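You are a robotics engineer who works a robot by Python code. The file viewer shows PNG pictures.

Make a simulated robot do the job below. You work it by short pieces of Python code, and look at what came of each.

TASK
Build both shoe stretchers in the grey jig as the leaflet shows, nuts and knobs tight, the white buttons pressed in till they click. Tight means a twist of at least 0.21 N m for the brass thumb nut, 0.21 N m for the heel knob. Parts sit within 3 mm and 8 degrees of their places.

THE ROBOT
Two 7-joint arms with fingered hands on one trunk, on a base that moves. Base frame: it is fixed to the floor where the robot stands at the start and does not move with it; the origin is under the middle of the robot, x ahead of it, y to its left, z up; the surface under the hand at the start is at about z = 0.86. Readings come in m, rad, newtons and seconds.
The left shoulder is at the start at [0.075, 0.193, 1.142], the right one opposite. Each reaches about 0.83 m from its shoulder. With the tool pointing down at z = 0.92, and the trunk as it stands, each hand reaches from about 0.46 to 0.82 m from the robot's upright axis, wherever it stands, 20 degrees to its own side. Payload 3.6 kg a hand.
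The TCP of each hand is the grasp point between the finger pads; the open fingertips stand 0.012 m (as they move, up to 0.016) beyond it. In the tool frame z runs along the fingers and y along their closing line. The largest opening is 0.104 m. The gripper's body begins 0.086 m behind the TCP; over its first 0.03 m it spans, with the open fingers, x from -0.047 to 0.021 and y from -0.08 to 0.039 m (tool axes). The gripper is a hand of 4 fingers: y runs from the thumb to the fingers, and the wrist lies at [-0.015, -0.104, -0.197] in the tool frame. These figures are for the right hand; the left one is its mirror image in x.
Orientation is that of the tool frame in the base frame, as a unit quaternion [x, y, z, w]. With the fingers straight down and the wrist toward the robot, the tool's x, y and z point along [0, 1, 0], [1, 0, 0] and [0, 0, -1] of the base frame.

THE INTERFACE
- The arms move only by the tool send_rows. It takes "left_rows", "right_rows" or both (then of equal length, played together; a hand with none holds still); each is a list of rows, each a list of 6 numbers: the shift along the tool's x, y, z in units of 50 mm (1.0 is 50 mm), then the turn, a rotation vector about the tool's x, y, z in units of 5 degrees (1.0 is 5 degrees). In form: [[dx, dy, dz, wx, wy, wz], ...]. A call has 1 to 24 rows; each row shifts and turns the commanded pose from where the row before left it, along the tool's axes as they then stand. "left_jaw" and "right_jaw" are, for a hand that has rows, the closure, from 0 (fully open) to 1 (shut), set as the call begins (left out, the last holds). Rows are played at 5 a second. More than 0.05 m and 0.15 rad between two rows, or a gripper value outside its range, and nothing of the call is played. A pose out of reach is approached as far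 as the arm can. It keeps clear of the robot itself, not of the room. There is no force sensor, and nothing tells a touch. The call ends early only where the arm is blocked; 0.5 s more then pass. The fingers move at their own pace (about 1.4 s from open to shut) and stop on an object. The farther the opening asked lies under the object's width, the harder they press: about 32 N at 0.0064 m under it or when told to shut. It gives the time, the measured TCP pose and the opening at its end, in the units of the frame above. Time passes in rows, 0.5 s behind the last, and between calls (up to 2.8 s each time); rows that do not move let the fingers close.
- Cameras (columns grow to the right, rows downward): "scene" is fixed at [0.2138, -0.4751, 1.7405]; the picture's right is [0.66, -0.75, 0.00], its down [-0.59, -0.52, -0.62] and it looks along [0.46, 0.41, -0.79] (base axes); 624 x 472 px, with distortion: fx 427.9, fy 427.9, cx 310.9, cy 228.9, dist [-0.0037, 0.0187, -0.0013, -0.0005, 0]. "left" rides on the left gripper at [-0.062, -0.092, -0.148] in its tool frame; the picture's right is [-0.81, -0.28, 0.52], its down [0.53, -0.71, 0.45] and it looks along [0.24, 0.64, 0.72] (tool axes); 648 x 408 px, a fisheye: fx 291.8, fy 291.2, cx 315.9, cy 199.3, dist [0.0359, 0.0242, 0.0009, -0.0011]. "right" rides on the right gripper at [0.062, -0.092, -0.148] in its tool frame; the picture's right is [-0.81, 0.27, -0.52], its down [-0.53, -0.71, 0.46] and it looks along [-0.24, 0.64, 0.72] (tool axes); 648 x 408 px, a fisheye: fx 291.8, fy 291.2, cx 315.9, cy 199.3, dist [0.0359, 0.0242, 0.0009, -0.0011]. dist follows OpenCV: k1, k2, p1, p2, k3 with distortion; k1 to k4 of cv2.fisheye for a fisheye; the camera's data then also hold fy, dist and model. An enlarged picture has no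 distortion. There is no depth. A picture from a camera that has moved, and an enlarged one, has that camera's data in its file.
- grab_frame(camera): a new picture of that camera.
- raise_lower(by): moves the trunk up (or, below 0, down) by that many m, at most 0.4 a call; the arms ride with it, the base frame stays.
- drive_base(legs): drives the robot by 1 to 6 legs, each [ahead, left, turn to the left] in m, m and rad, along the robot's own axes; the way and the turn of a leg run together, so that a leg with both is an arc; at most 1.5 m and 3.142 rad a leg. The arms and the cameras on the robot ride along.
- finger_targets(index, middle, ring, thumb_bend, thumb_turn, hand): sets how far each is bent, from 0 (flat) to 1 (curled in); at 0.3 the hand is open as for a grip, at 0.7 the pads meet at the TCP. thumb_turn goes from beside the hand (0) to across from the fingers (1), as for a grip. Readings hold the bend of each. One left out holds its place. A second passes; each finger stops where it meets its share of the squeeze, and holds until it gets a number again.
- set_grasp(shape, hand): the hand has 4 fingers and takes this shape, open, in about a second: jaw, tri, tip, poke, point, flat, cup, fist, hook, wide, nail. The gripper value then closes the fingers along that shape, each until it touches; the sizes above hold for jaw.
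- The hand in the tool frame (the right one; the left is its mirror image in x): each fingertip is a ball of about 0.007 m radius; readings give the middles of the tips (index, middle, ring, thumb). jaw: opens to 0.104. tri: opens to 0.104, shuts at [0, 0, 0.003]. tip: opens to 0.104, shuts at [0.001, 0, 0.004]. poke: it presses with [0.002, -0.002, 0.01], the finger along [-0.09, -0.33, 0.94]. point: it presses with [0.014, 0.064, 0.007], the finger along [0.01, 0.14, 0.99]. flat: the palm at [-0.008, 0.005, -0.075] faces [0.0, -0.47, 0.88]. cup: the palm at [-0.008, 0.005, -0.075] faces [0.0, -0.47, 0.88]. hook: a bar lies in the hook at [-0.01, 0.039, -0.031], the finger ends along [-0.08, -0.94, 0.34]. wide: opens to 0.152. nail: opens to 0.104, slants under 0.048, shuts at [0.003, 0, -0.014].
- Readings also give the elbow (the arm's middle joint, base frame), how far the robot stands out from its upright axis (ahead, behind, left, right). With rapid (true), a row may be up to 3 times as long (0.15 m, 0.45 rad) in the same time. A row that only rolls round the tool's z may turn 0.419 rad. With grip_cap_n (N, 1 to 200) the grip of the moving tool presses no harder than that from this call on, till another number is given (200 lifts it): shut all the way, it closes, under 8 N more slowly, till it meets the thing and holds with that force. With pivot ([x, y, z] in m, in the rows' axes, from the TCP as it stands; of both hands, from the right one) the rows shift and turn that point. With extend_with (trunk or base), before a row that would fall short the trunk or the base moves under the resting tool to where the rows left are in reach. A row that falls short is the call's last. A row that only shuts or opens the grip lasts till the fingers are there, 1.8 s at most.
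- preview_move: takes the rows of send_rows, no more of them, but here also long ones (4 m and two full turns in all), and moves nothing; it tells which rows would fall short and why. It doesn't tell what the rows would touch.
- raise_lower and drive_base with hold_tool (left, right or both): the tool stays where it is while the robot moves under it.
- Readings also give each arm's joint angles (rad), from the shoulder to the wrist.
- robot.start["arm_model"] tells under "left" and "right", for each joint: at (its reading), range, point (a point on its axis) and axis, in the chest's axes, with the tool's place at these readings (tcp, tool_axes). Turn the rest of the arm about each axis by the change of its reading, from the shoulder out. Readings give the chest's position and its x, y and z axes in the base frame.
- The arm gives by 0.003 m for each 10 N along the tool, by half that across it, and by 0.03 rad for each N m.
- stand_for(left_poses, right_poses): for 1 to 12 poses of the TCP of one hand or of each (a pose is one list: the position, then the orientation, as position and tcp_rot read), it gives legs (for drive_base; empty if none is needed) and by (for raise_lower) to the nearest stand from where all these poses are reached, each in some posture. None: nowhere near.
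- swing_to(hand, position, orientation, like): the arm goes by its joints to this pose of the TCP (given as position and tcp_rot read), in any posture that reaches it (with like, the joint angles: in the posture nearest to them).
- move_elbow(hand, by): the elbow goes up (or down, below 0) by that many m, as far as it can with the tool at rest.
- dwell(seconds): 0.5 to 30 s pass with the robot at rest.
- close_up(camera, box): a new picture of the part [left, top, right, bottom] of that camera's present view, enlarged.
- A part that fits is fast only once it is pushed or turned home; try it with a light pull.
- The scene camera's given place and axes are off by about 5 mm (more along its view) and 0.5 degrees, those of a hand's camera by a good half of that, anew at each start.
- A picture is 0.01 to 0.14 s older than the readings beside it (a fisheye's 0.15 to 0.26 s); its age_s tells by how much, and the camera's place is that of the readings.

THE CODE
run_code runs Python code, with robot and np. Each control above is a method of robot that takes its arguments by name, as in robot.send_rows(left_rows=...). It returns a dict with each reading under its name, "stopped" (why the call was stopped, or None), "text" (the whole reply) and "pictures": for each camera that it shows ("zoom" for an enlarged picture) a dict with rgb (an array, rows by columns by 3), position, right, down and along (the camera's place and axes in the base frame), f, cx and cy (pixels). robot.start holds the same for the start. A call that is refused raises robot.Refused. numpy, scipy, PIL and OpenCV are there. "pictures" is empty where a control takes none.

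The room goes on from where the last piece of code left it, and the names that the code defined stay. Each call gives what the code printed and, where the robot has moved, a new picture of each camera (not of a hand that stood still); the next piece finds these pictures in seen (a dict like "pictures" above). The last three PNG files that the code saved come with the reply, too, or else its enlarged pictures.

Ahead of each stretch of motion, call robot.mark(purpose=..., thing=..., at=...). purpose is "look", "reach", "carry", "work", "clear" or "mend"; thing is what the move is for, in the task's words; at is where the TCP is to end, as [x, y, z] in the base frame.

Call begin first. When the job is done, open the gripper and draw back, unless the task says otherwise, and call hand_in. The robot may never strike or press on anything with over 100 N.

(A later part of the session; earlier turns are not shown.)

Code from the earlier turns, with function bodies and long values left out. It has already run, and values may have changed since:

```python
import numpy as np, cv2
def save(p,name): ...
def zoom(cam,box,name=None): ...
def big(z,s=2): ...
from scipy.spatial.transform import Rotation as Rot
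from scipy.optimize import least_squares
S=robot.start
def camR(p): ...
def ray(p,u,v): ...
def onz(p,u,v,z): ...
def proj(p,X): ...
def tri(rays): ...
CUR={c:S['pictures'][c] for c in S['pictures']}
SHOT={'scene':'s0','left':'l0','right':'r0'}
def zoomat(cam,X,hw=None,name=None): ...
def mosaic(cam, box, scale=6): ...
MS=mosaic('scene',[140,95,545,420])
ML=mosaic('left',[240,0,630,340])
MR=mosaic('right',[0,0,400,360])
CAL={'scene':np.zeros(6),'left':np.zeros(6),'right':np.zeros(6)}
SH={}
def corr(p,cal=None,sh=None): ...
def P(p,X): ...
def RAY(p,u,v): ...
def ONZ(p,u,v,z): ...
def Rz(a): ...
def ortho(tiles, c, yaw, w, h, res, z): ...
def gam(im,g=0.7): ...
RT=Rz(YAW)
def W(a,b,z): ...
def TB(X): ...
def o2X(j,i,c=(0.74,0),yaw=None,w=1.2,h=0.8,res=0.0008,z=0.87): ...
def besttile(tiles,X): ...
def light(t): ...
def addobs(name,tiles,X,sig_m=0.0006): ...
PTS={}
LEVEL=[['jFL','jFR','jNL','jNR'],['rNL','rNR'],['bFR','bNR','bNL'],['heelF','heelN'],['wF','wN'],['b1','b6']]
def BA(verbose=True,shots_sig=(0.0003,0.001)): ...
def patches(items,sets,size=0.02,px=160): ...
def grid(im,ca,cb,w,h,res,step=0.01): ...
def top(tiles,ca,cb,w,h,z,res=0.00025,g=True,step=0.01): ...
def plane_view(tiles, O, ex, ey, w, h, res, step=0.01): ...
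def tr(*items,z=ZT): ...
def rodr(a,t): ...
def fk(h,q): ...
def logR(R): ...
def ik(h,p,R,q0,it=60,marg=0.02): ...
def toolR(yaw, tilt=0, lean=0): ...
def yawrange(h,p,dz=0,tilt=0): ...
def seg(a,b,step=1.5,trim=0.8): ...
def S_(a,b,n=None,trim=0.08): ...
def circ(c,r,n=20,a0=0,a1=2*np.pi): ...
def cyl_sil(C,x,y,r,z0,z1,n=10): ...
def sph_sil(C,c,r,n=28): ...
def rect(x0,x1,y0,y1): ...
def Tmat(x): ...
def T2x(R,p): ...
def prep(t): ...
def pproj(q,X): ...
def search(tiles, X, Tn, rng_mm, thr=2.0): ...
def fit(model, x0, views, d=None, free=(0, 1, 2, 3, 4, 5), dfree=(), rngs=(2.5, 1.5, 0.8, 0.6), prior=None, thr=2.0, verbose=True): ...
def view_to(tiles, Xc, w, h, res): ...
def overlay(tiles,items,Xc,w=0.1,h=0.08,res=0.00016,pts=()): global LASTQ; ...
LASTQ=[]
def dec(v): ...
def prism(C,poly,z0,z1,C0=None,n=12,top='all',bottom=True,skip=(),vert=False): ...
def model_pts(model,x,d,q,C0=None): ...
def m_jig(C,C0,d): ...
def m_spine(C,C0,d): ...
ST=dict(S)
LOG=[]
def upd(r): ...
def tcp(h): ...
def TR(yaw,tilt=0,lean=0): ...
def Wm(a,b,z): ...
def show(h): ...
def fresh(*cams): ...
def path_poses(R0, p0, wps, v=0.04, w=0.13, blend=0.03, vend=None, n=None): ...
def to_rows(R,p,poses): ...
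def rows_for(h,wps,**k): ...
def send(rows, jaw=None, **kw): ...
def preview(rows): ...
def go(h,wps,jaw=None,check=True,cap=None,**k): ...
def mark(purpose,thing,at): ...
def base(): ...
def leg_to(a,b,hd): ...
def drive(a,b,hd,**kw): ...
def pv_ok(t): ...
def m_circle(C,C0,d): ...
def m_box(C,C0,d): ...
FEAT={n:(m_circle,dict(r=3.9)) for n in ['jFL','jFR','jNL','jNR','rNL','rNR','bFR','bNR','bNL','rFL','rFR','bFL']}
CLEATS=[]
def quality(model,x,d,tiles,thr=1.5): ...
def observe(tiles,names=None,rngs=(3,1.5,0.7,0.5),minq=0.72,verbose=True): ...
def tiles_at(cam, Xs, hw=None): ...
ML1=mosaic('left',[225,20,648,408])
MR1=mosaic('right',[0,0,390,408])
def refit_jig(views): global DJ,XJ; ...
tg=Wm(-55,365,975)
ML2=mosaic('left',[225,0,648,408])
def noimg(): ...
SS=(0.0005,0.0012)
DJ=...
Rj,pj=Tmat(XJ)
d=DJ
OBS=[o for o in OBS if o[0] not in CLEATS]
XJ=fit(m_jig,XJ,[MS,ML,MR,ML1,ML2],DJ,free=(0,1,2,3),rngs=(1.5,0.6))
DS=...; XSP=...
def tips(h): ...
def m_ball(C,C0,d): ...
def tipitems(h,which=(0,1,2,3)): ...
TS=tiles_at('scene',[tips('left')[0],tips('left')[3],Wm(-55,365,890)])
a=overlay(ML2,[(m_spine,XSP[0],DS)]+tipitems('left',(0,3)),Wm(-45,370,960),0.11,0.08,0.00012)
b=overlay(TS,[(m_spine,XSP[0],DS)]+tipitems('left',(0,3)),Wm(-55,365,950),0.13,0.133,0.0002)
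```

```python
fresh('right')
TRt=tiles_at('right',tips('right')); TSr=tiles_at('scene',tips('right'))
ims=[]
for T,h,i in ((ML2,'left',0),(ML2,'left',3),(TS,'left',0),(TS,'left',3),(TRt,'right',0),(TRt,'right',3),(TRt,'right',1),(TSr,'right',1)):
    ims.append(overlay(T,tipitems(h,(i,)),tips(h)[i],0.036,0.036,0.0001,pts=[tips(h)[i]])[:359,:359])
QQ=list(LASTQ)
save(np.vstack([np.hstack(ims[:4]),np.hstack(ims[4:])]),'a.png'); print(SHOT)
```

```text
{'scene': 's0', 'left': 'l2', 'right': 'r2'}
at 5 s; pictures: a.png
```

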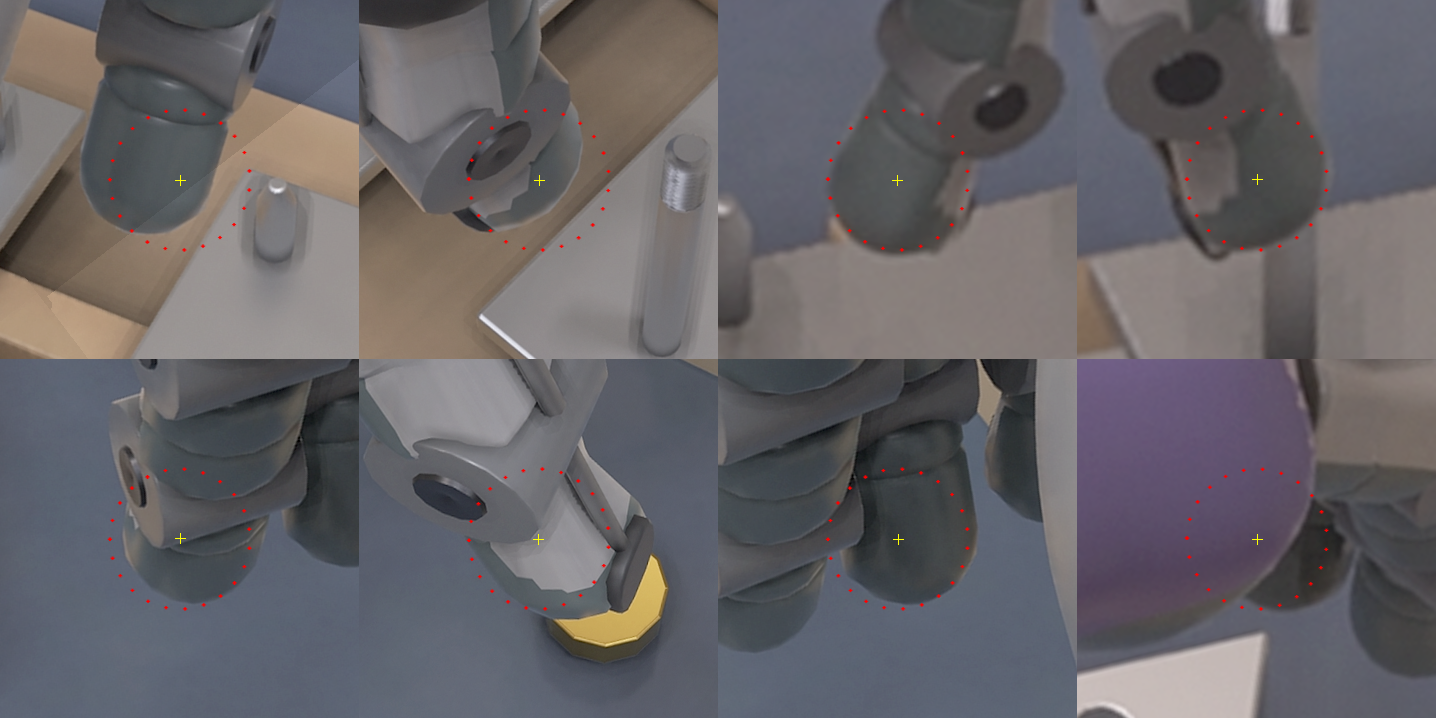

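```python
FIX=[]
def addfix(T,q,h,i,dx,dy,sig):
    X=tips(h)[i]; Xo=X+q['right']*dx/1000-q['down']*dy/1000; t=besttile(T,Xo); u,v=P(t,Xo)[0]
    FIX.append((light(t),u,v,X,sig))
for T,q,h,i,dx,dy in ((ML2,QQ[0],'left',0,-3.4,1.2),(ML2,QQ[1],'left',3,-2.6,1.8),(TS,QQ[2],'left',0,0.2,-0.3),(TS,QQ[3],'left',3,0.1,0),(TRt,QQ[4],'right',0,1,0),(TRt,QQ[5],'right',3,1,-0.6),(TRt,QQ[6],'right',1,1,0.2)):
    addfix(T,q,h,i,dx,dy,0.0007 if T is TS else 0.0005)
def BA(verbose=False,shots_sig=(0.0005,0.0012)):
    names=sorted({o[0] for o in OBS}); names=[n for n in names if sum(o[0]==n for o in OBS)>=2]
    obs=[o for o in OBS if o[0] in names]
    shots=sorted({o[1]['shot'] for o in obs if o[1]['cam']!='scene'})
    X0=[PTS.get(n) if n in PTS else tri([RAY(o[1],o[2],o[3]) for o in obs if o[0]==n])[0] for n in names]
    cams=['scene','left','right']
    x0=np.r_[np.concatenate([CAL[c] for c in cams]),np.concatenate([SH.get(s,np.zeros(6)) for s in shots]),np.ravel(X0)]
    ns=len(shots); ni={n:i for i,n in enumerate(names)}; si={s:i for i,s in enumerate(shots)}; nn=len(names)
    V=[o[1] for o in obs]+[f[0] for f in FIX]; XF=np.array([f[3] for f in FIX])
    R0=np.array([np.linalg.svd(camR(v))[0]@np.linalg.svd(camR(v))[2] for v in V]); p0=np.array([v['position'] for v in V])
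    ci=np.array([cams.index(v['cam']) for v in V]); sj=np.array([si.get(o[1]['shot'],-1) for o in obs]+[-1]*len(FIX)); pi=np.array([ni[o[0]] for o in obs]+[nn+k for k in range(len(FIX))])
    uv=[(o[2],o[3]) for o in obs]+[(f[1],f[2]) for f in FIX]
    xy=np.array([[(a-v['cx'])/v['f'],(b-v['cy'])/v['f']] for (a,b),v in zip(uv,V)]); sg=np.array([o[4]/o[1]['f'] for o in obs]+[f[4]/((f[3]-f[0]['position'])@f[0]['along']) for f in FIX])
    def res(x,full=False):
        c=x[:18].reshape(3,6); s=np.vstack([x[18:18+6*ns].reshape(ns,6),np.zeros(6)]); X=np.vstack([x[18+6*ns:].reshape(-1,3),XF])
        cc=c[ci]+s[sj]
        R=R0@Rot.from_rotvec(cc[:,3:]).as_matrix(); p=p0+np.einsum('nij,nj->ni',R0,cc[:,:3])
        Y=np.einsum('nji,nj->ni',R,X[pi]-p); e=(Y[:,:2]/Y[:,2:]-xy)
        if full: return e*Y[:,2:]
        r=[(e/sg[:,None]).ravel(),c[0]/[.005,.005,.009,.007,.007,.007],c[1]/[.003,.003,.005,.004,.004,.004],c[2]/[.003,.003,.005,.004,.004,.004],(s[:-1]/np.repeat(shots_sig,3)).ravel()]
        for L in LEVEL:
            L=[ni[n] for n in L if n in ni]
            if len(L)>1: r.append((X[L,2]-X[L,2].mean())/0.0001)
        return np.concatenate(r)
    old={n:PTS[n].copy() for n in names if n in PTS}
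    sol=least_squares(res,x0,loss='soft_l1',f_scale=2,x_scale=0.001); x=sol.x
    for i,c in enumerate(cams): CAL[c]=x[6*i:6*i+6]
    for s,i in si.items(): SH[s]=x[18+6*i:24+6*i]
    for n,i in ni.items(): PTS[n]=x[18+6*ns:].reshape(-1,3)[i]
    e=res(x,True)*1000; global DW; DW=np.mean([(PTS[n]-old[n])@RT for n in CLEATS if n in old],0)*1000
    for n in PTS:
        if n not in names: PTS[n]=PTS[n]+RT@DW/1000
    print('rms mm %.3f'%np.sqrt((e[:len(obs)]**2).mean()),'jig moved',np.round(DW,2),'jFL',np.round(TB(PTS['jFL'])*1000,1),'jNR',np.round(TB(PTS['jNR'])*1000,1))
    if verbose: print({c:np.round(CAL[c]*1000,1) for c in cams},{s:np.round(v*1000,1) for s,v in SH.items()},np.round(e[len(obs):],1).tolist())
BA(True)
XJ=fit(m_jig,XJ+np.r_[DW,0,0,0],[MS,ML,MR,ML1,ML2],DJ,free=(0,1,2,3),rngs=(1.5,0.6))
XSP=fit(m_spine,XSP+np.r_[DW,0,0,0],[MS,ML1,ML2],DS,free=(0,1,2,3),thr=1.2)
noimg()
```

```text
rms mm 0.096 jig moved [ 0.23 -1.02  1.13] jFL [ 92.  280.  868.7] jNR [-223.1   33.8  868.6]
{'scene': array([  7.3,  -6.1, -11.2,  -7.1,   0.5,  -1.9]), 'left': array([ 1.8, -1.1,  2.1, -1.7, -1.1, -0.1]), 'right': array([ 0.2,  0.7,  1.4, -0.7, -1.9,  0.3])} {'l0': array([ 0. ,  0.4,  0.6, -2. ,  1. , -0.5]), 'r0': array([ 0.6, -0.3,  0.1,  0.5,  0.1,  0.1]), 'l1': array([ 0.4,  0.3,  0. ,  0.9, -0.5,  0.4]), 'r1': array([-0. ,  0.4, -0.2, -0.7,  0.6,  0.1]), 'l2': array([-1.5,  0.1, -1. , -0.4, -1.2,  0.2])} [[0.4, -0.6], [0.1, -0.2], [-0.7, -0.5], [-0.6, -0.2], [-0.5, -0.1], [0.4, -0.1], [-0.5, 0.1]]
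fit [[-75.05, 156.95, 868.69, 0.15, 0.0, 0.0]] {} ['225/264 in, med 0.15', '218/234 in, med 0.11', '221/264 in, med 0.13', '154/236 in, med 0.18', '147/252 in, med 0.19']
fit [[-53.07, 365.62, 880.24, 1.07, 0.0, 0.0], [-54.13, 443.87, 880.44, 0.21, 0.0, 0.0]] {} ['246/334 in, med 0.13', '130/310 in, med 0.12', '172/322 in, med 0.24', '222/334 in, med 0.16', '121/310 in, med 0.11', '112/322 in, med 0.22']
at 5 s; pictures: z.png
```

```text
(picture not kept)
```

```python
def true_tcp(h):
    R,p=tcp(h); s=SH.get(SHOT[h])
    if s is None: return R,p
    c=dict(CUR[h]); c['cam']=h; c['shot']=SHOT[h]
    a=corr(c,sh=np.zeros(6)); b=corr(c); dR=camR(b)@camR(a).T
    return dR@R,dR@(p-a['position'])+b['position']
Rt,pt=true_tcp('left'); R,p=tcp('left'); print(np.round((pt-p)@RT*1000,2))
OFF={'left':pt-p,'right':np.zeros(3)}
tg=Wm(XSP[0][0],XSP[0][1],XSP[0][2]+40)-OFF['left']
mark('reach','first spine',tg)
go('left',[(tg+[0,0,0.03],TR(0)),(tg,None)],jaw=0.72,v=0.02)
fresh('left','scene')
TL=tiles_at('left',[tg,tg+[0,0,0.02],Wm(0,365,880)]); TS=tiles_at('scene',[tg])
a=overlay(TL,[(m_spine,XSP[0],DS)]+tipitems('left',(0,3)),tg,0.08,0.07,0.00012)
b=overlay(TS,[(m_spine,XSP[0],DS)]+tipitems('left',(0,3)),tg,0.1,0.0875,0.00015)
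save(np.hstack([a[:580],b[:580]]),'a.png')
```

```text
[-0.29  1.24  1.49]
left tcp [-50.9 366.8 919.2] yaw,tilt,side [-0.3   0.09 -0.07] w 0.0263 bend [0.58, 0.93, 0.95, 0.59, 1.0] q [1.391, 1.529, -0.911, 1.73, 1.396, -0.897, 0.236] t 6.7
at 7 s; pictures: scene, left, a.png
```

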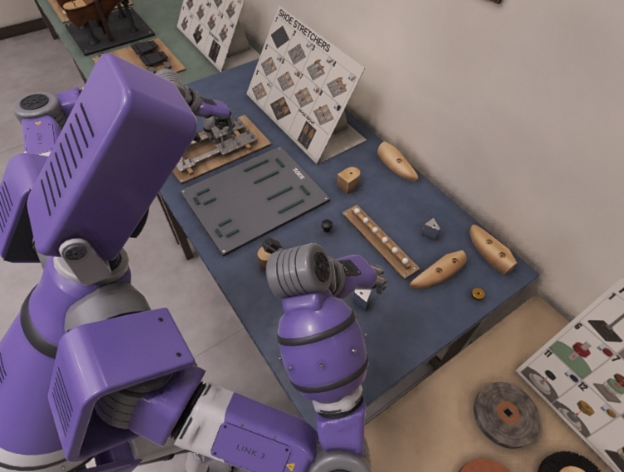

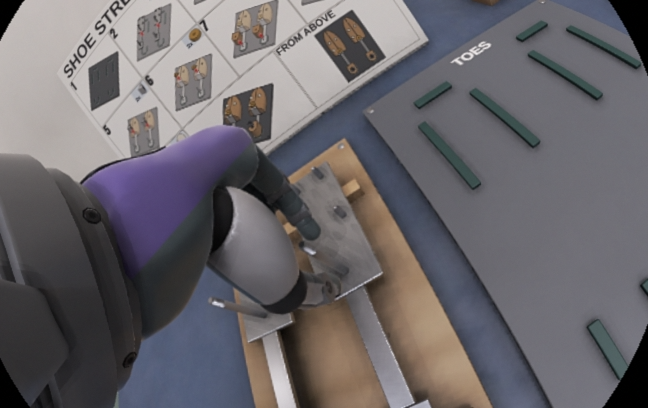

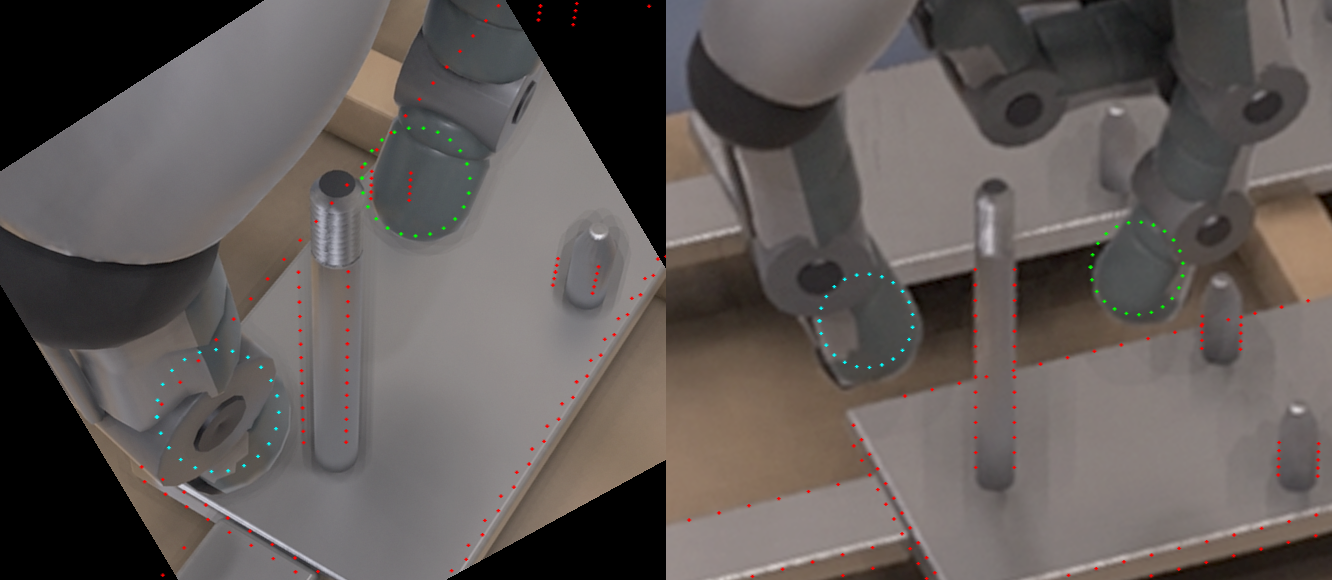

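```python
R,p=tcp('left'); print((CUR['left']['position']-p)@R, ST['left_fingertips'])
for t,st in ((ML[0],S),(ML1[0],LOG[1]),(ML2[0],LOG[2])):
    R_=Rot.from_quat(st['left_tcp_rot']).as_matrix(); print((t['position']-np.array(st['left_position']))@R_, (R_.T@camR(t)).round(4).ravel())
print([ (l['time'],l['right_position'],l['chest position'],l['robot x, y, heading']) for l in LOG if 'time' in l])
ML3=TL+tiles_at('left',[PTS[n] for n in ('jFL','bFR','cL0','cL2','cL3','cR0','cR2','cR3','cL4','cL5','jFR')])
observe(ML3,rngs=(3,1.5,0.7,0.5),minq=0.6); BA(True,(0.001,0.0015)); noimg()
```

```text
[-0.063  -0.0939 -0.1496] [[0.0003, 0.021, 0.004], [0.0084, -0.0044, -0.047], [0.0257, -0.0076, -0.0552], [-0.0002, -0.0222, 0.0023]]
[-0.0618 -0.0921 -0.15  ] [-0.8092  0.5337  0.2455 -0.2743 -0.7129  0.6454  0.5196  0.4549  0.7233]
[-0.0611 -0.0921 -0.1495] [-0.8103  0.5329  0.244  -0.2761 -0.7143  0.6431  0.5169  0.4537  0.726 ]
[-0.0599 -0.0925 -0.1492] [-0.8113  0.5321  0.2425 -0.2758 -0.7138  0.6438  0.5156  0.4554  0.7258]
[(0.9, [0.4333, -0.217, 1.0583], [0.058, 0.0006, 1.1519], [-0.0025, -0.0005, 0.001]), (2.8, [0.5437, -0.2735, 1.0586], [0.2317, 0.0301, 1.1509], [0.1725, 0.0423, -0.247]), (5.3, [0.5436, -0.2735, 1.0589], [0.2328, 0.0299, 1.1511], [0.173, 0.0424, -0.249]), (6.7, [0.5435, -0.2735, 1.0589], [0.2327, 0.0299, 1.1511], [0.173, 0.0424, -0.249])]
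l3 [('jFL', 2.1, -1.8), ('bFR', 2.0, -1.3), ('wF', 3.8, -5.1), ('cL4', -0.7, -2.4)]
rms mm 0.094 jig moved [-0.62 -0.82  1.8 ] jFL [ 90.7 278.7 870.5] jNR [-223.4   33.4  870.4]
{'scene': array([ 6.4, -6.9, -9.6, -7.3,  0.7, -2. ]), 'left': array([ 2. , -1.2,  1.7, -1. , -0.9, -0.1]), 'right': array([ 0. ,  0.5,  1. , -0.9, -1.7,  0.2])} {'l0': array([ 0.1,  0.4,  0.7, -2.4,  0.9, -0.7]), 'r0': array([ 0.9, -0.9, -0.1,  0.6, -0.1,  0.1]), 'l1': array([ 0.7,  0.8, -0.4,  0.9, -1. ,  0.1]), 'r1': array([-0. ,  0.2, -0.7, -0.4,  0.6,  0.2]), 'l2': array([-0.9, -0.5, -2. , -1.1, -1.6,  0.1]), 'l3': array([-0.2,  1.2,  1.1,  1.1,  1.3,  0.4])} [[0.2, -0.4], [-0.1, -0.1], [-0.3, -0.4], [-0.4, -0.1], [-0.4, 0.1], [0.6, -0.1], [-0.4, 0.2]]
at 7 s; pictures: z.png
```

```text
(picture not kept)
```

```python
def quality(model,x,d,tiles,thr=1.5,tol=0.35):
    q0=corr(tiles[0]);X,Tn,_=model_pts(model,x,d,q0); ins=np.zeros(len(X),bool)
    for q,idx,tgt,nr,mmpp,w in search(tiles,X,Tn,0.7,thr):
        ins[idx]=np.abs(((pproj(q,X[idx])[0]-tgt)*nr).sum(1)*mmpp)<np.maximum(tol,mmpp*0.6)
    return ins
OBS=[o for o in OBS if not(o[0]=='wF' and o[1]['shot']=='l3')]
for T in (ML1,MR1,ML2,ML3): observe(T,CLEATS+['jFL','jFR','bFR'],rngs=(1.5,0.7,0.5),minq=0.6)
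BA(True,(0.001,0.0015))
XJ=fit(m_jig,XJ+[-1,-1.5,2.5,0,0,0],[MS,ML,MR,ML1,ML2,ML3],DJ,free=(0,1,2,3),rngs=(2,1,0.6))
save(overlay(ML3,[(m_jig,XJ,DJ)],Wm(0,170,870),0.24,0.16,0.00018),'a.png')
```

```text
l1 [('cR0', -0.6, 0.8), ('cR4', -0.0, -0.1), ('cR5', -0.0, -0.1)]
r1 []
l2 [('cL0', 0.8, 0.8), ('cL1', -0.2, -0.1)]
l3 [('cR2', -0.4, 0.3), ('cR3', -0.3, 0.1), ('cL0', 0.7, 0.7), ('cL2', -0.5, 0.0), ('cL3', -0.3, 0.1), ('jFR', -0.0, -0.4)]
rms mm 0.094 jig moved [ 0.15  0.03 -0.11] jFL [ 90.8 278.8 870.5] jNR [-223.4   33.3  870.5]
{'scene': array([ 6.2, -6.7, -9.7, -7.1,  0.8, -2.2]), 'left': array([ 1.9, -1.3,  1.7, -1.6, -0.8, -0.1]), 'right': array([ 0. ,  0.5,  1.1, -0.7, -1.6,  0.2])} {'l0': array([ 0.2,  0.6,  0.6, -1.8,  0.6, -0.9]), 'r0': array([ 0.9, -0.9, -0.1,  0.6, -0.1,  0.1]), 'l1': array([ 0.6,  0.9, -0.4,  1.3, -1. ,  0.1]), 'r1': array([-0. ,  0.3, -0.7, -0.4,  0.6,  0.2]), 'l2': array([-0.8, -0.3, -2. , -0.3, -2.1, -0. ]), 'l3': array([-0.5,  0.6,  1.1, -0.4,  1.9,  0.7])} [[0.2, -0.4], [-0.1, -0.1], [-0.3, -0.4], [-0.3, -0.1], [-0.4, 0.1], [0.6, -0.1], [-0.4, 0.2]]
fit [[-76.17, 155.98, 870.42, 0.22, 0.0, 0.0]] {} ['140/264 in, med 0.27', '158/234 in, med 0.17', '136/264 in, med 0.27', '105/236 in, med 0.32', '122/252 in, med 0.21', '102/252 in, med 0.26']
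at 7 s; pictures: a.png
```

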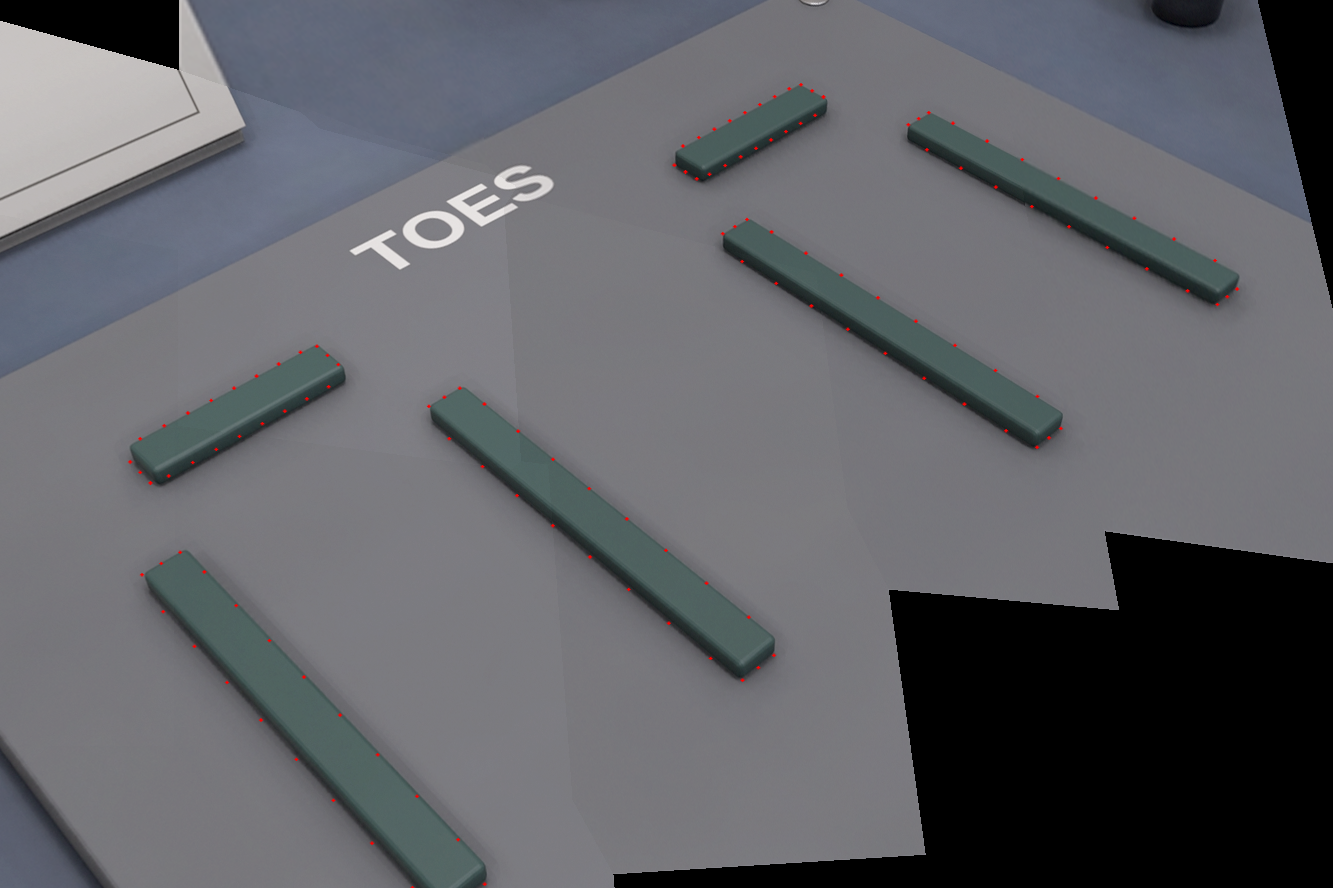

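```python
def orth(M): U,_,Vt=np.linalg.svd(M); return U@Vt
NR={'right':orth(np.array([[-0.8099,0.2756,-0.5177],[-0.5333,-0.7132,0.4548],[-0.2438,0.6445,0.7247]]).T),'left':orth(np.array([[-0.8099,-0.2756,0.5177],[0.5333,-0.7132,0.4548],[0.2438,0.6445,0.7247]]).T)}
NP={'right':np.array([0.062,-0.092,-0.148]),'left':np.array([-0.062,-0.092,-0.148])}
def curview(h): c=dict(CUR[h]); c['cam']=h; c['shot']=SHOT[h]; return c
def tool_of(v,sh=None):
    q=corr(v,cal=np.zeros(6),sh=sh); R=camR(q)@NR[v['cam']].T; return R,q['position']-R@NP[v['cam']]
def true_tcp(h): return tool_of(curview(h))
def tips(h):
    R,p=true_tcp(h); return np.array(ST[h+'_fingertips'])@R.T+p
old=FIX; FIX=[]
for f,(v,tp) in zip(old,[(ML2[0],LOG[2]['left_fingertips'][0]),(ML2[0],LOG[2]['left_fingertips'][3])]*2+[(TRt[0],LOG[2]['right_fingertips'][k]) for k in (0,3,1)]):
    FIX.append((f[0],f[1],f[2],np.array(tp),f[4],light(v)))
# present view: picks from the last overlay (made with the raw TCP reading and no shot correction)
def BA(verbose=False,shots_sig=(0.0009,0.0013)):
    names=sorted({o[0] for o in OBS}); names=[n for n in names if sum(o[0]==n for o in OBS)>=2]
    obs=[o for o in OBS if o[0] in names]
    shots=sorted({o[1]['shot'] for o in obs if o[1]['cam']!='scene'})
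    X0=[PTS.get(n) if n in PTS else tri([RAY(o[1],o[2],o[3]) for o in obs if o[0]==n])[0] for n in names]
    cams=['scene','left','right']
    x0=np.r_[np.concatenate([CAL[c] for c in cams]),np.concatenate([SH.get(s,np.zeros(6)) for s in shots]),np.ravel(X0)]
    ns=len(shots); ni={n:i for i,n in enumerate(names)}; si={s:i for i,s in enumerate(shots)}; nn=len(names)
    V=[o[1] for o in obs]+[f[0] for f in FIX]
    FR=np.array([orth(camR(f[5])) for f in FIX]); Fp=np.array([f[5]['position'] for f in FIX]); FL=np.array([NR[f[5]['cam']].T@(f[3]-NP[f[5]['cam']]) for f in FIX]); Fs=np.array([si.get(f[5]['shot'],-1) for f in FIX])
    R0=np.array([orth(camR(v)) for v in V]); p0=np.array([v['position'] for v in V])
    ci=np.array([cams.index(v['cam']) for v in V]); sj=np.array([si.get(v['shot'],-1) for v in V]); pi=np.array([ni[o[0]] for o in obs]+[nn+k for k in range(len(FIX))])
    uv=[(o[2],o[3]) for o in obs]+[(f[1],f[2]) for f in FIX]
    xy=np.array([[(a-v['cx'])/v['f'],(b-v['cy'])/v['f']] for (a,b),v in zip(uv,V)]); sg=np.array([o[4]/o[1]['f'] for o in obs]+[f[4]/(0.17 if f[0]['cam']==f[5]['cam'] else np.linalg.norm(f[0]['position']-f[5]['position']-0.17*f[5]['along'])) for f in FIX])
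    def res(x,full=False):
        c=x[:18].reshape(3,6); s=np.vstack([x[18:18+6*ns].reshape(ns,6),np.zeros(6)])
        XF=Fp+np.einsum('nij,nj->ni',FR,s[Fs,:3]+Rot.from_rotvec(s[Fs,3:]).apply(FL))
        X=np.vstack([x[18+6*ns:].reshape(-1,3),XF]); cc=c[ci]+s[sj]
        R=R0@Rot.from_rotvec(cc[:,3:]).as_matrix(); p=p0+np.einsum('nij,nj->ni',R0,cc[:,:3])
        Y=np.einsum('nji,nj->ni',R,X[pi]-p); e=(Y[:,:2]/Y[:,2:]-xy)
        if full: return e*Y[:,2:]
        r=[(e/sg[:,None]).ravel(),c[0]/[.005,.005,.009,.007,.007,.007],c[1]/[.003,.003,.005,.004,.004,.004],c[2]/[.003,.003,.005,.004,.004,.004],(s[:-1]/np.repeat(shots_sig,3)).ravel()]
        for L in LEVEL:
            L=[ni[n] for n in L if n in ni]
            if len(L)>1: r.append((X[L,2]-X[L,2].mean())/0.0001)
        return np.concatenate(r)
    old={n:PTS[n].copy() for n in names if n in PTS}
    sol=least_squares(res,x0,loss='soft_l1',f_scale=2,x_scale=0.001); x=sol.x
    for i,c in enumerate(cams): CAL[c]=x[6*i:6*i+6]
    for s,i in si.items(): SH[s]=x[18+6*i:24+6*i]
    for n,i in ni.items(): PTS[n]=x[18+6*ns:].reshape(-1,3)[i]
    e=res(x,True)*1000; global DW; DW=np.mean([(PTS[n]-old[n])@RT for n in CLEATS if n in old],0)*1000
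    for n in PTS:
        if n not in names: PTS[n]=PTS[n]+RT@DW/1000
    print('rms mm %.3f'%np.sqrt((e[:len(obs)]**2).mean()),'jig moved',np.round(DW,2),'jFL',np.round(TB(PTS['jFL'])*1000,1),'size',np.round([np.linalg.norm(PTS['jFL']-PTS[k])*1000 for k in('jFR','jNL')],2))
    if verbose: print({c:np.round(CAL[c]*1000,1).tolist() for c in cams},{s:np.round(v*1000,1).tolist() for s,v in list(SH.items())[-8:]},np.round(e[len(obs):],1).tolist())
BA(True)
XSP=fit(m_spine,XSP+[-1,-2.5,2.5,0,0,0],[MS,ML1,ML2,ML3],DS,free=(0,1,2,3),thr=1.2)
print('true tcp',np.round(TB(true_tcp('left')[1])*1000,1),'tips',np.round(TB(tips('left'))*1000,1))
a=overlay(ML3,[(m_spine,XSP[0],DS)]+tipitems('left',(0,3)),tg,0.08,0.07,0.00012)
b=overlay(TS,[(m_spine,XSP[0],DS)]+tipitems('left',(0,3)),tg,0.1,0.0875,0.00015); QQ=LASTQ[-2:]
save(np.hstack([a[:580],b[:580]]),'a.png')
```

```text
rms mm 0.094 jig moved [-1.38  0.87  2.58] jFL [ 89.3 279.6 873.1] size [244.54 314.55]
{'scene': [4.8, -8.3, -11.2, -7.1, 0.6, -2.3], 'left': [-0.2, -0.8, -1.1, -1.9, -1.0, -0.2], 'right': [0.1, -0.3, -1.4, -0.6, -1.8, 0.1]} {'l0': [0.4, 0.3, 1.3, -1.6, 0.8, -0.8], 'r0': [0.9, -1.1, -0.2, 0.6, -0.0, 0.1], 'l1': [1.1, 0.6, 0.1, 1.4, -0.7, 0.1], 'r1': [0.1, 0.4, -1.0, -0.3, 0.6, 0.2], 'l2': [-0.3, -0.5, -1.6, -0.2, -1.6, -0.1], 'l3': [0.0, 0.4, 1.4, -0.1, 2.0, 0.7]} [[0.6, -0.1], [0.1, -0.4], [-0.5, -1.1], [-0.5, -0.7], [-0.8, 0.5], [0.5, -0.3], [-0.9, 0.5]]
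fit [[-54.8, 364.73, 884.73, 1.03, 0.0, 0.0], [-56.36, 442.96, 884.76, 0.25, 0.0, 0.0]] {} ['199/334 in, med 0.23', '58/310 in, med 0.56', '164/322 in, med 0.29', '102/322 in, med 0.24', '192/334 in, med 0.21', '94/310 in, med 0.13', '108/322 in, med 0.24', '0/322 in, med 0.39']
true tcp [-52.5 366.3 919.4] tips [[-31.5 366.5 915.4]
 [-56.8 374.8 966.4]
 [-59.9 392.1 974.6]
 [-74.7 366.2 917.1]]
at 7 s; pictures: a.png
```

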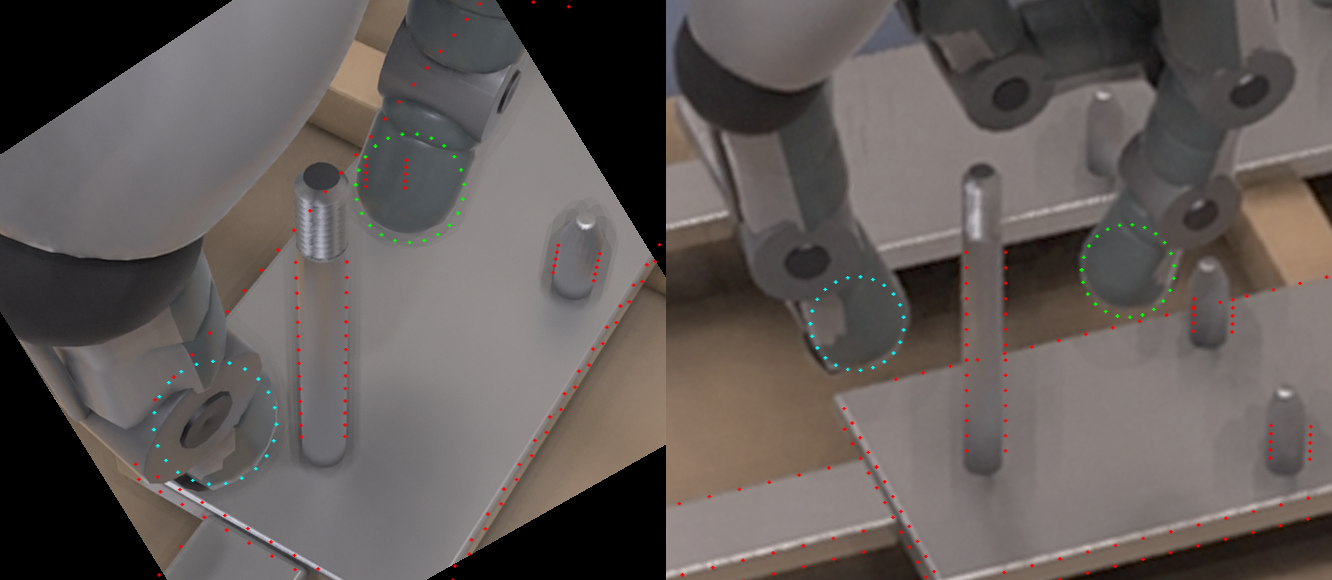

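```python
for k in DS: DS[k]*=0.995
XSP,DS=fit(m_spine,XSP,[MS,MR,ML1,ML2,ML3],DS,free=(0,1,2,3),dfree=('t','hw','bw','rw','xf','xb','xh','xe','p1x','p1y','p2x','p2y','p3x','sx','pr','sr'),thr=1.2,rngs=(1.5,0.8,0.6))
for k in DJ: DJ[k]*=0.995
DJ['xr']=-129.3;DJ['xf']=129.4
c=np.mean([TB(PTS[n]) for n in ('cR0','cL0','cR1','cL1')],0)*1000
XJ,DJ=fit(m_jig,[c[0],c[1],c[2],0.2,0,0],[MS,ML,MR,ML1,ML2,ML3],DJ,free=(0,1,2,3),dfree=('lane','h','gf','gr','w','s0','s1','r0','r1','lf','lr','xf'),rngs=(1,0.6))
def rel(h,d,dR=None,n=None,jaw=None,cap=None,hold=0,about=None,v=0.02):
    # shift by d (mm, table frame) and turn by dR (base frame) about a point
    R,p=true_tcp(h); dR=np.eye(3) if dR is None else dR; c=p if about is None else about
    p1=c+dR@(p-c)+RT@np.array(d,float)/1000
    rows=to_rows(R,p,path_poses(R,p,[(p1,dR@R)],v=v,n=n))+[[0.]*6]*hold
    ok=send({h:rows},None if jaw is None else {h:jaw},**({} if cap is None else {'grip_cap_n':cap})); fresh(h); show(h); return ok
def grip(h,jaw,cap=None,n=1):
    ok=send({h:[[0.]*6]*n},{h:jaw},**({} if cap is None else {'grip_cap_n':cap})); fresh(h); show(h); print(ST[h+'_fingertips']); return ok
t=TB(tips('left'))*1000; c=(t[0]+t[3])/2
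rel('left',[XSP[0][0]-c[0],XSP[0][1]-c[1],1],n=1)
grip('left',1.0)
mark('carry','first spine',tcp('left')[1]+[0,0,0.02])
rel('left',[0,0,20],v=0.01)
fresh('scene')
def cover(model,x,d,k=9):
    R,p=Tmat(x); X=model_pts(model,x,d,dict(position=p+[0.01,0.02,1]))[0]; return X[::k]
x=XSP[0]+[0,0,20,0,0,0]
TS=tiles_at('scene',cover(m_spine,x,DS)); TL=tiles_at('left',cover(m_spine,x,DS))
x1=fit(m_spine,x,[TS,TL],DS,rngs=(4,2.5,1.5,0.8,0.6),thr=1.2)
save(overlay(TS,[(m_spine,x1,DS)],Tmat(x1)[1]+[-0.02,0,0.01],0.3,0.15,0.00025),'a.png')
```

```text
fit [[-55.41, 364.34, 885.06, 1.05, 0.0, 0.0], [-56.42, 442.51, 885.01, 0.18, 0.0, 0.0]] {'t': 4.16, 'hw': 23.84, 'bw': 7.73, 'rw': 15.84, 'xf': 106.04, 'xb': -15.7, 'xh': -101.01, 'xe': -149.7, 'p1x': 92.19, 'p1y': 13.02, 'p2x': 43.07, 'p2y': 16.07, 'p3x': -107.71, 'sx': -128.22, 'pr': 2.98, 'sr': 2.92} ['273/334 in, med 0.10', '157/334 in, med 0.32', '155/310 in, med 0.10', '234/322 in, med 0.16', '137/322 in, med 0.12', '267/334 in, med 0.09', '159/334 in, med 0.31', '135/310 in, med 0.10', '145/322 in, med 0.15', '0/322 in, med 0.69']
fit [[-77.29, 156.97, 873.12, 0.19, 0.0, 0.0]] {'lane': 66.14, 'h': 3.14, 'gf': 24.74, 'gr': 16.73, 'w': 8.35, 's0': 29.97, 's1': 109.83, 'r0': -122.42, 'r1': -86.66, 'lf': 19.98, 'lr': 13.96, 'xf': 129.67} ['238/264 in, med 0.12', '218/234 in, med 0.08', '220/264 in, med 0.08', '147/236 in, med 0.12', '161/252 in, med 0.09', '136/252 in, med 0.11']
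left tcp [-55.5 364.  919.5] yaw,tilt,side [-0.3   0.07  0.09] w 0.0263 bend [0.58, 0.93, 0.95, 0.59, 1.0] q [1.388, 1.538, -0.913, 1.745, 1.391, -0.892, 0.248] t 7.2
left tcp [-55.5 363.5 919.9] yaw,tilt,side [-0.14  0.16  0.02] w 0.0 bend [0.69, 1.0, 1.0, 0.68, 1.0] q [1.388, 1.541, -0.913, 1.751, 1.391, -0.89, 0.251] t 9.7
[[-0.0016, 0.0062, 0.0039], [0.0086, -0.0031, -0.0583], [0.0258, -0.0048, -0.0649], [0.0013, -0.0078, 0.0017]]
left tcp [-56.  363.5 940.1] yaw,tilt,side [-0.14  0.09 -0.07] w 0.0 bend [0.68, 1.0, 1.0, 0.68, 1.0] q [1.412, 1.546, -0.878, 1.756, 1.414, -0.949, 0.241] t 11.7
fit [[-57.98, 365.24, 904.17, 0.4, 0.68, 6.26]] {} ['70/334 in, med 0.52', '57/298 in, med 0.23']
at 12 s; pictures: scene, left, a.png
```

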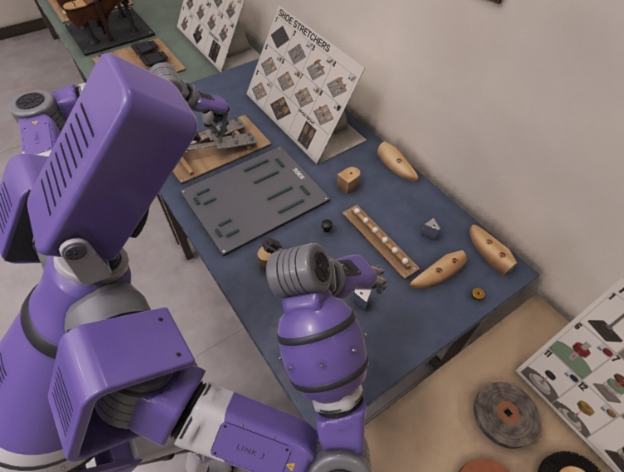

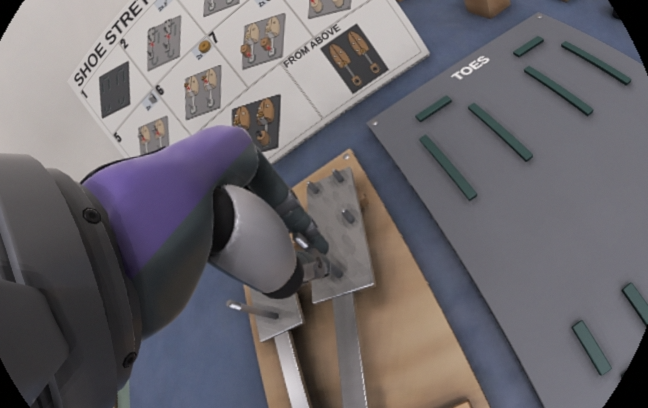

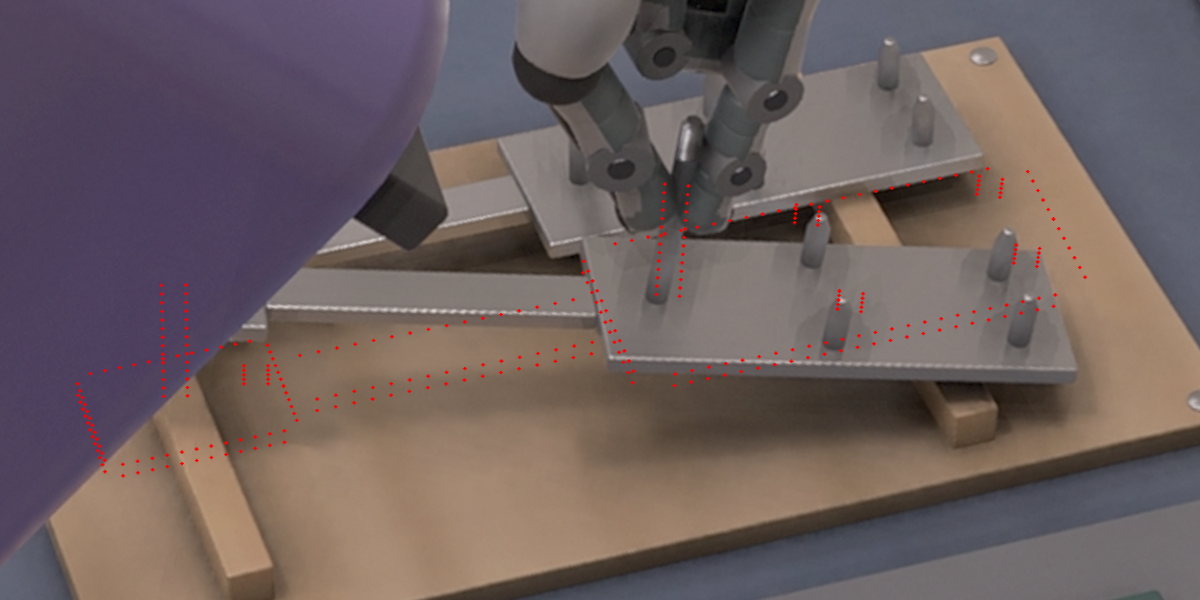

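```python
def pnp(x0,corrs,free=(0,1,2,3,4,5),prior=None):
    # corrs: (q, uv, local point mm)
    x0=np.array(x0,float); free=list(free)
    def res(v):
        x=x0.copy();x[free]=v;R,p=Tmat(x);r=[]
        for q,uv,Xl in corrs:
            a,dp=pproj(q,(p+R@np.array(Xl,float)/1000)[None]); r+=list((a[0]-uv)*dp[0]/q['f']*1000)
        return np.r_[r,(x-x0)[free]*(0.01 if prior is None else 0.3/np.array(prior)[free])]
    s=least_squares(res,x0[free]);x=x0.copy();x[free]=s.x; print('pnp',np.round(x,2),'res',np.round(s.fun[:2*len(corrs)],1)); return x
q=LASTQ[-1]
x1=pnp(x,[(q,(820,216),(43,16,14.5)),(q,(842,301),(43,-16,14.5)),(q,(1008,233),(92.2,13,14.5)),(q,(1029,300),(92.2,-13,14.5)),(q,(693,122),(0,0,54)),(q,(656,295),(0,0,0)),(q,(1076,368),(106,-24,0)),(q,(608,358),(-15.7,-24,0))])
TS=tiles_at('scene',cover(m_spine,x1,DS)); TL=tiles_at('left',list(cover(m_spine,x1,DS))+[PTS[n] for n in ('jFL','bFR','cL0','cL2','cL3','cR0','cR2','cR3','cL4','cL5','jFR')])
def locate(tiles,items=None,names=None,rngs=(3,1.5,0.8,0.6),sig=(0.0009,0.0013),thr=1.5):
    # refine this shot's camera pose on things that stand still
    shot=tiles[0]['shot']; s=SH.get(shot,np.zeros(6)).copy()
    items=list(items if items is not None else [(m_jig,XJ,DJ)])+[(FEAT[n][0],np.r_[TB(PTS[n])*1000,0,0,0],FEAT[n][1]) for n in (names if names is not None else [k for k in FEAT if k[0] in 'jrb'])]
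    for rng in rngs:
        SH[shot]=s; q0=corr(tiles[0]); M=[model_pts(m,x,d,q0) for m,x,d in items]; X=np.vstack([m[0] for m in M]); Tn=np.vstack([m[1] for m in M])
        ms=search(tiles,X,Tn,rng,thr)
        def res(v,raw=False):
            qq=corr(tiles[0],sh=v/1000); r=[np.zeros(0)]
            for q,idx,tgt,nr,mmpp,w in ms:
                q2=dict(q,position=qq['position'],right=qq['right'],down=qq['down'],along=qq['along']); r.append(((pproj(q2,X[idx])[0]-tgt)*nr).sum(1)*mmpp*(1 if raw else w))
            return np.concatenate(r+([] if raw else [0.25*v/1000/np.repeat(sig,3)]))
        s=least_squares(res,s*1000,loss='cauchy',f_scale=max(0.15,rng/5),max_nfev=20).x/1000
    SH[shot]=s; r=res(s*1000,True); print('locate',shot,np.round(s*1000,1),'%d/%d in'%((np.abs(r)<0.3).sum(),len(r)),'true tcp',np.round(TB(tool_of(tiles[0])[1])*1000,1))
locate(TL)
x1=fit(m_spine,x1,[TS,TL],DS,rngs=(2.5,1.5,0.8,0.6),thr=1.2)
R,p=Tmat(x1); print('tips in spine frame',np.round((tips('left')[[0,3]]-p)@R*1000,1))
save(overlay(TL,[(m_spine,x1,DS)]+tipitems('left',(0,3)),p+[0,0,0.03],0.14,0.12,0.00014),'a.png')
```

```text
pnp [-62.69 361.15 911.14  -9.41   9.81   0.28] res [-0.1  0.4  0.2 -0.8 -0.1 -0.2  0.  -0.7  0.   0.9 -0.4  0.1  0.5  0.9 -0.  -0.7]
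locate l6 [-0.2  1.2  0.9  1.5  0.4 -1.1] 298/356 in true tcp [-56.1 363.6 939.2]
fit [[-61.33, 364.1, 907.59, -9.7, 8.98, 1.33]] {} ['196/322 in, med 0.09', '81/322 in, med 0.30']
tips in spine frame [[ 7.9  1.  28.8]
 [-7.5  2.6 30.3]]
at 12 s; pictures: a.png
```

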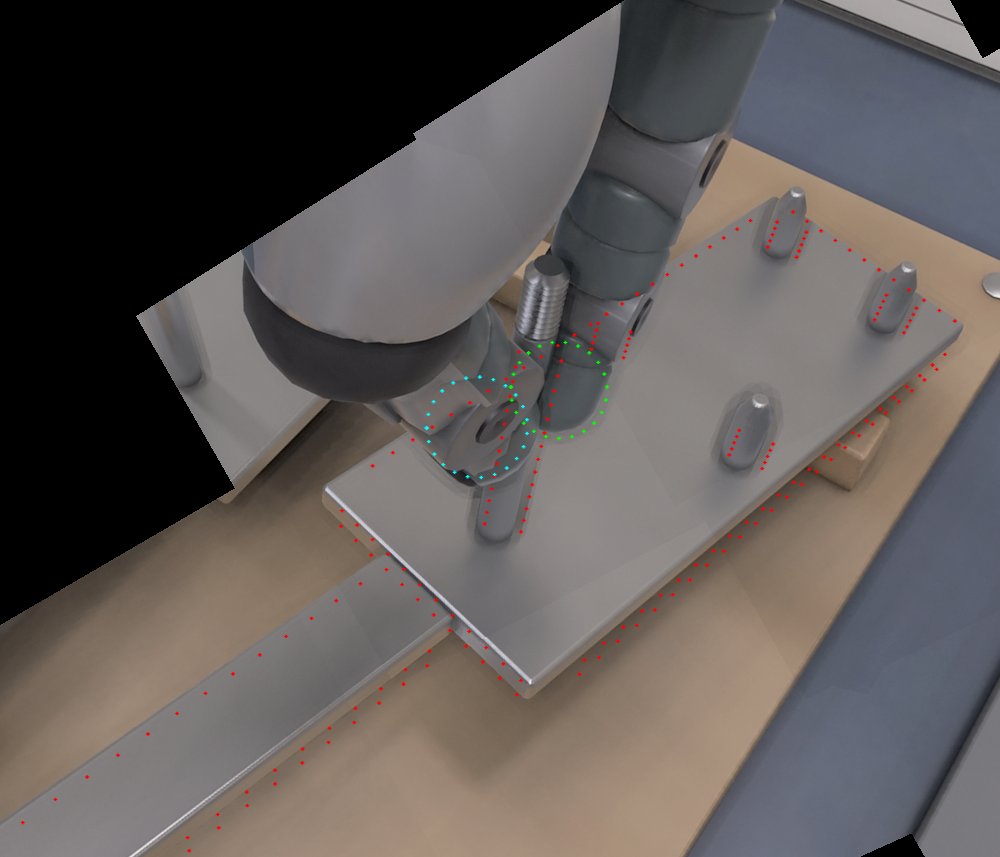

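```python
q2=LASTQ[-1]
x1=pnp(x1,[(q,(820,216),(43,16,14.5)),(q,(842,301),(43,-16,14.5)),(q,(1008,233),(92.2,13,14.5)),(q,(1029,300),(92.2,-13,14.5)),(q,(693,122),(0,0,54)),(q,(1076,368),(106,-24,0)),(q,(608,358),(-15.7,-24,0)),
 (q2,(797,193),(92.2,13,14.5)),(q2,(908,269),(92.2,-13,14.5)),(q2,(760,400),(43,-16,14.5)),(q2,(548,265),(0,0,54)),(q2,(961,327),(106,-24,0)),(q2,(530,684),(-15.7,-24,0)),(q2,(325,490),(-15.7,24,0))])
x1=fit(m_spine,x1,[TS,TL],DS,rngs=(1.0,0.8,0.6),thr=1.2)
R,p=Tmat(x1); print('tips in spine frame',np.round((tips('left')[[0,3]]-p)@R*1000,1),'toe bottom',TB(p+R@np.array([.075,0,-.005]))*1000)
def tq(*it): 
    X,e=tri([ray(q_,*uv) for q_,uv in it]); return X
for a_,b_ in (((1008,233),(797,193)),((1029,300),(908,269)),((842,301),(760,400)),((693,122),(548,265))): print(np.round((tq((q,a_),(q2,b_))-p)@R*1000,1))
save(overlay(TL,[(m_spine,x1,DS)]+tipitems('left',(0,3)),p+[0,0,0.03],0.14,0.12,0.00018),'a.png')
```

```text
pnp [-60.67 365.59 907.82  -9.73   9.64   0.4 ] res [ 0.3 -0.1  0.4 -1.2  0.2 -0.5  0.1 -1.1  0.4  0.7  0.5  0.4  0.4 -1.3 -0.5  1.1 -0.4  0.4 -0.1  0.4 -0.3  1.4  0.7  0.4  0.6  0.4 -0.7 -0.4]
fit [[-60.27, 366.8, 905.16, -9.89, 8.81, 1.47]] {} ['194/322 in, med 0.08', '114/322 in, med 0.21']
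tips in spine frame [[ 7.  -1.6 31.2]
 [-8.4 -0.1 32.7]] toe bottom [ 12.0072 354.3233 888.7425]
[91.8 11.9 16.1]
[ 92.1 -14.   15.7]
[ 43.  -16.7  16. ]
[-0.2 -0.5 58.3]
at 12 s; pictures: a.png
```

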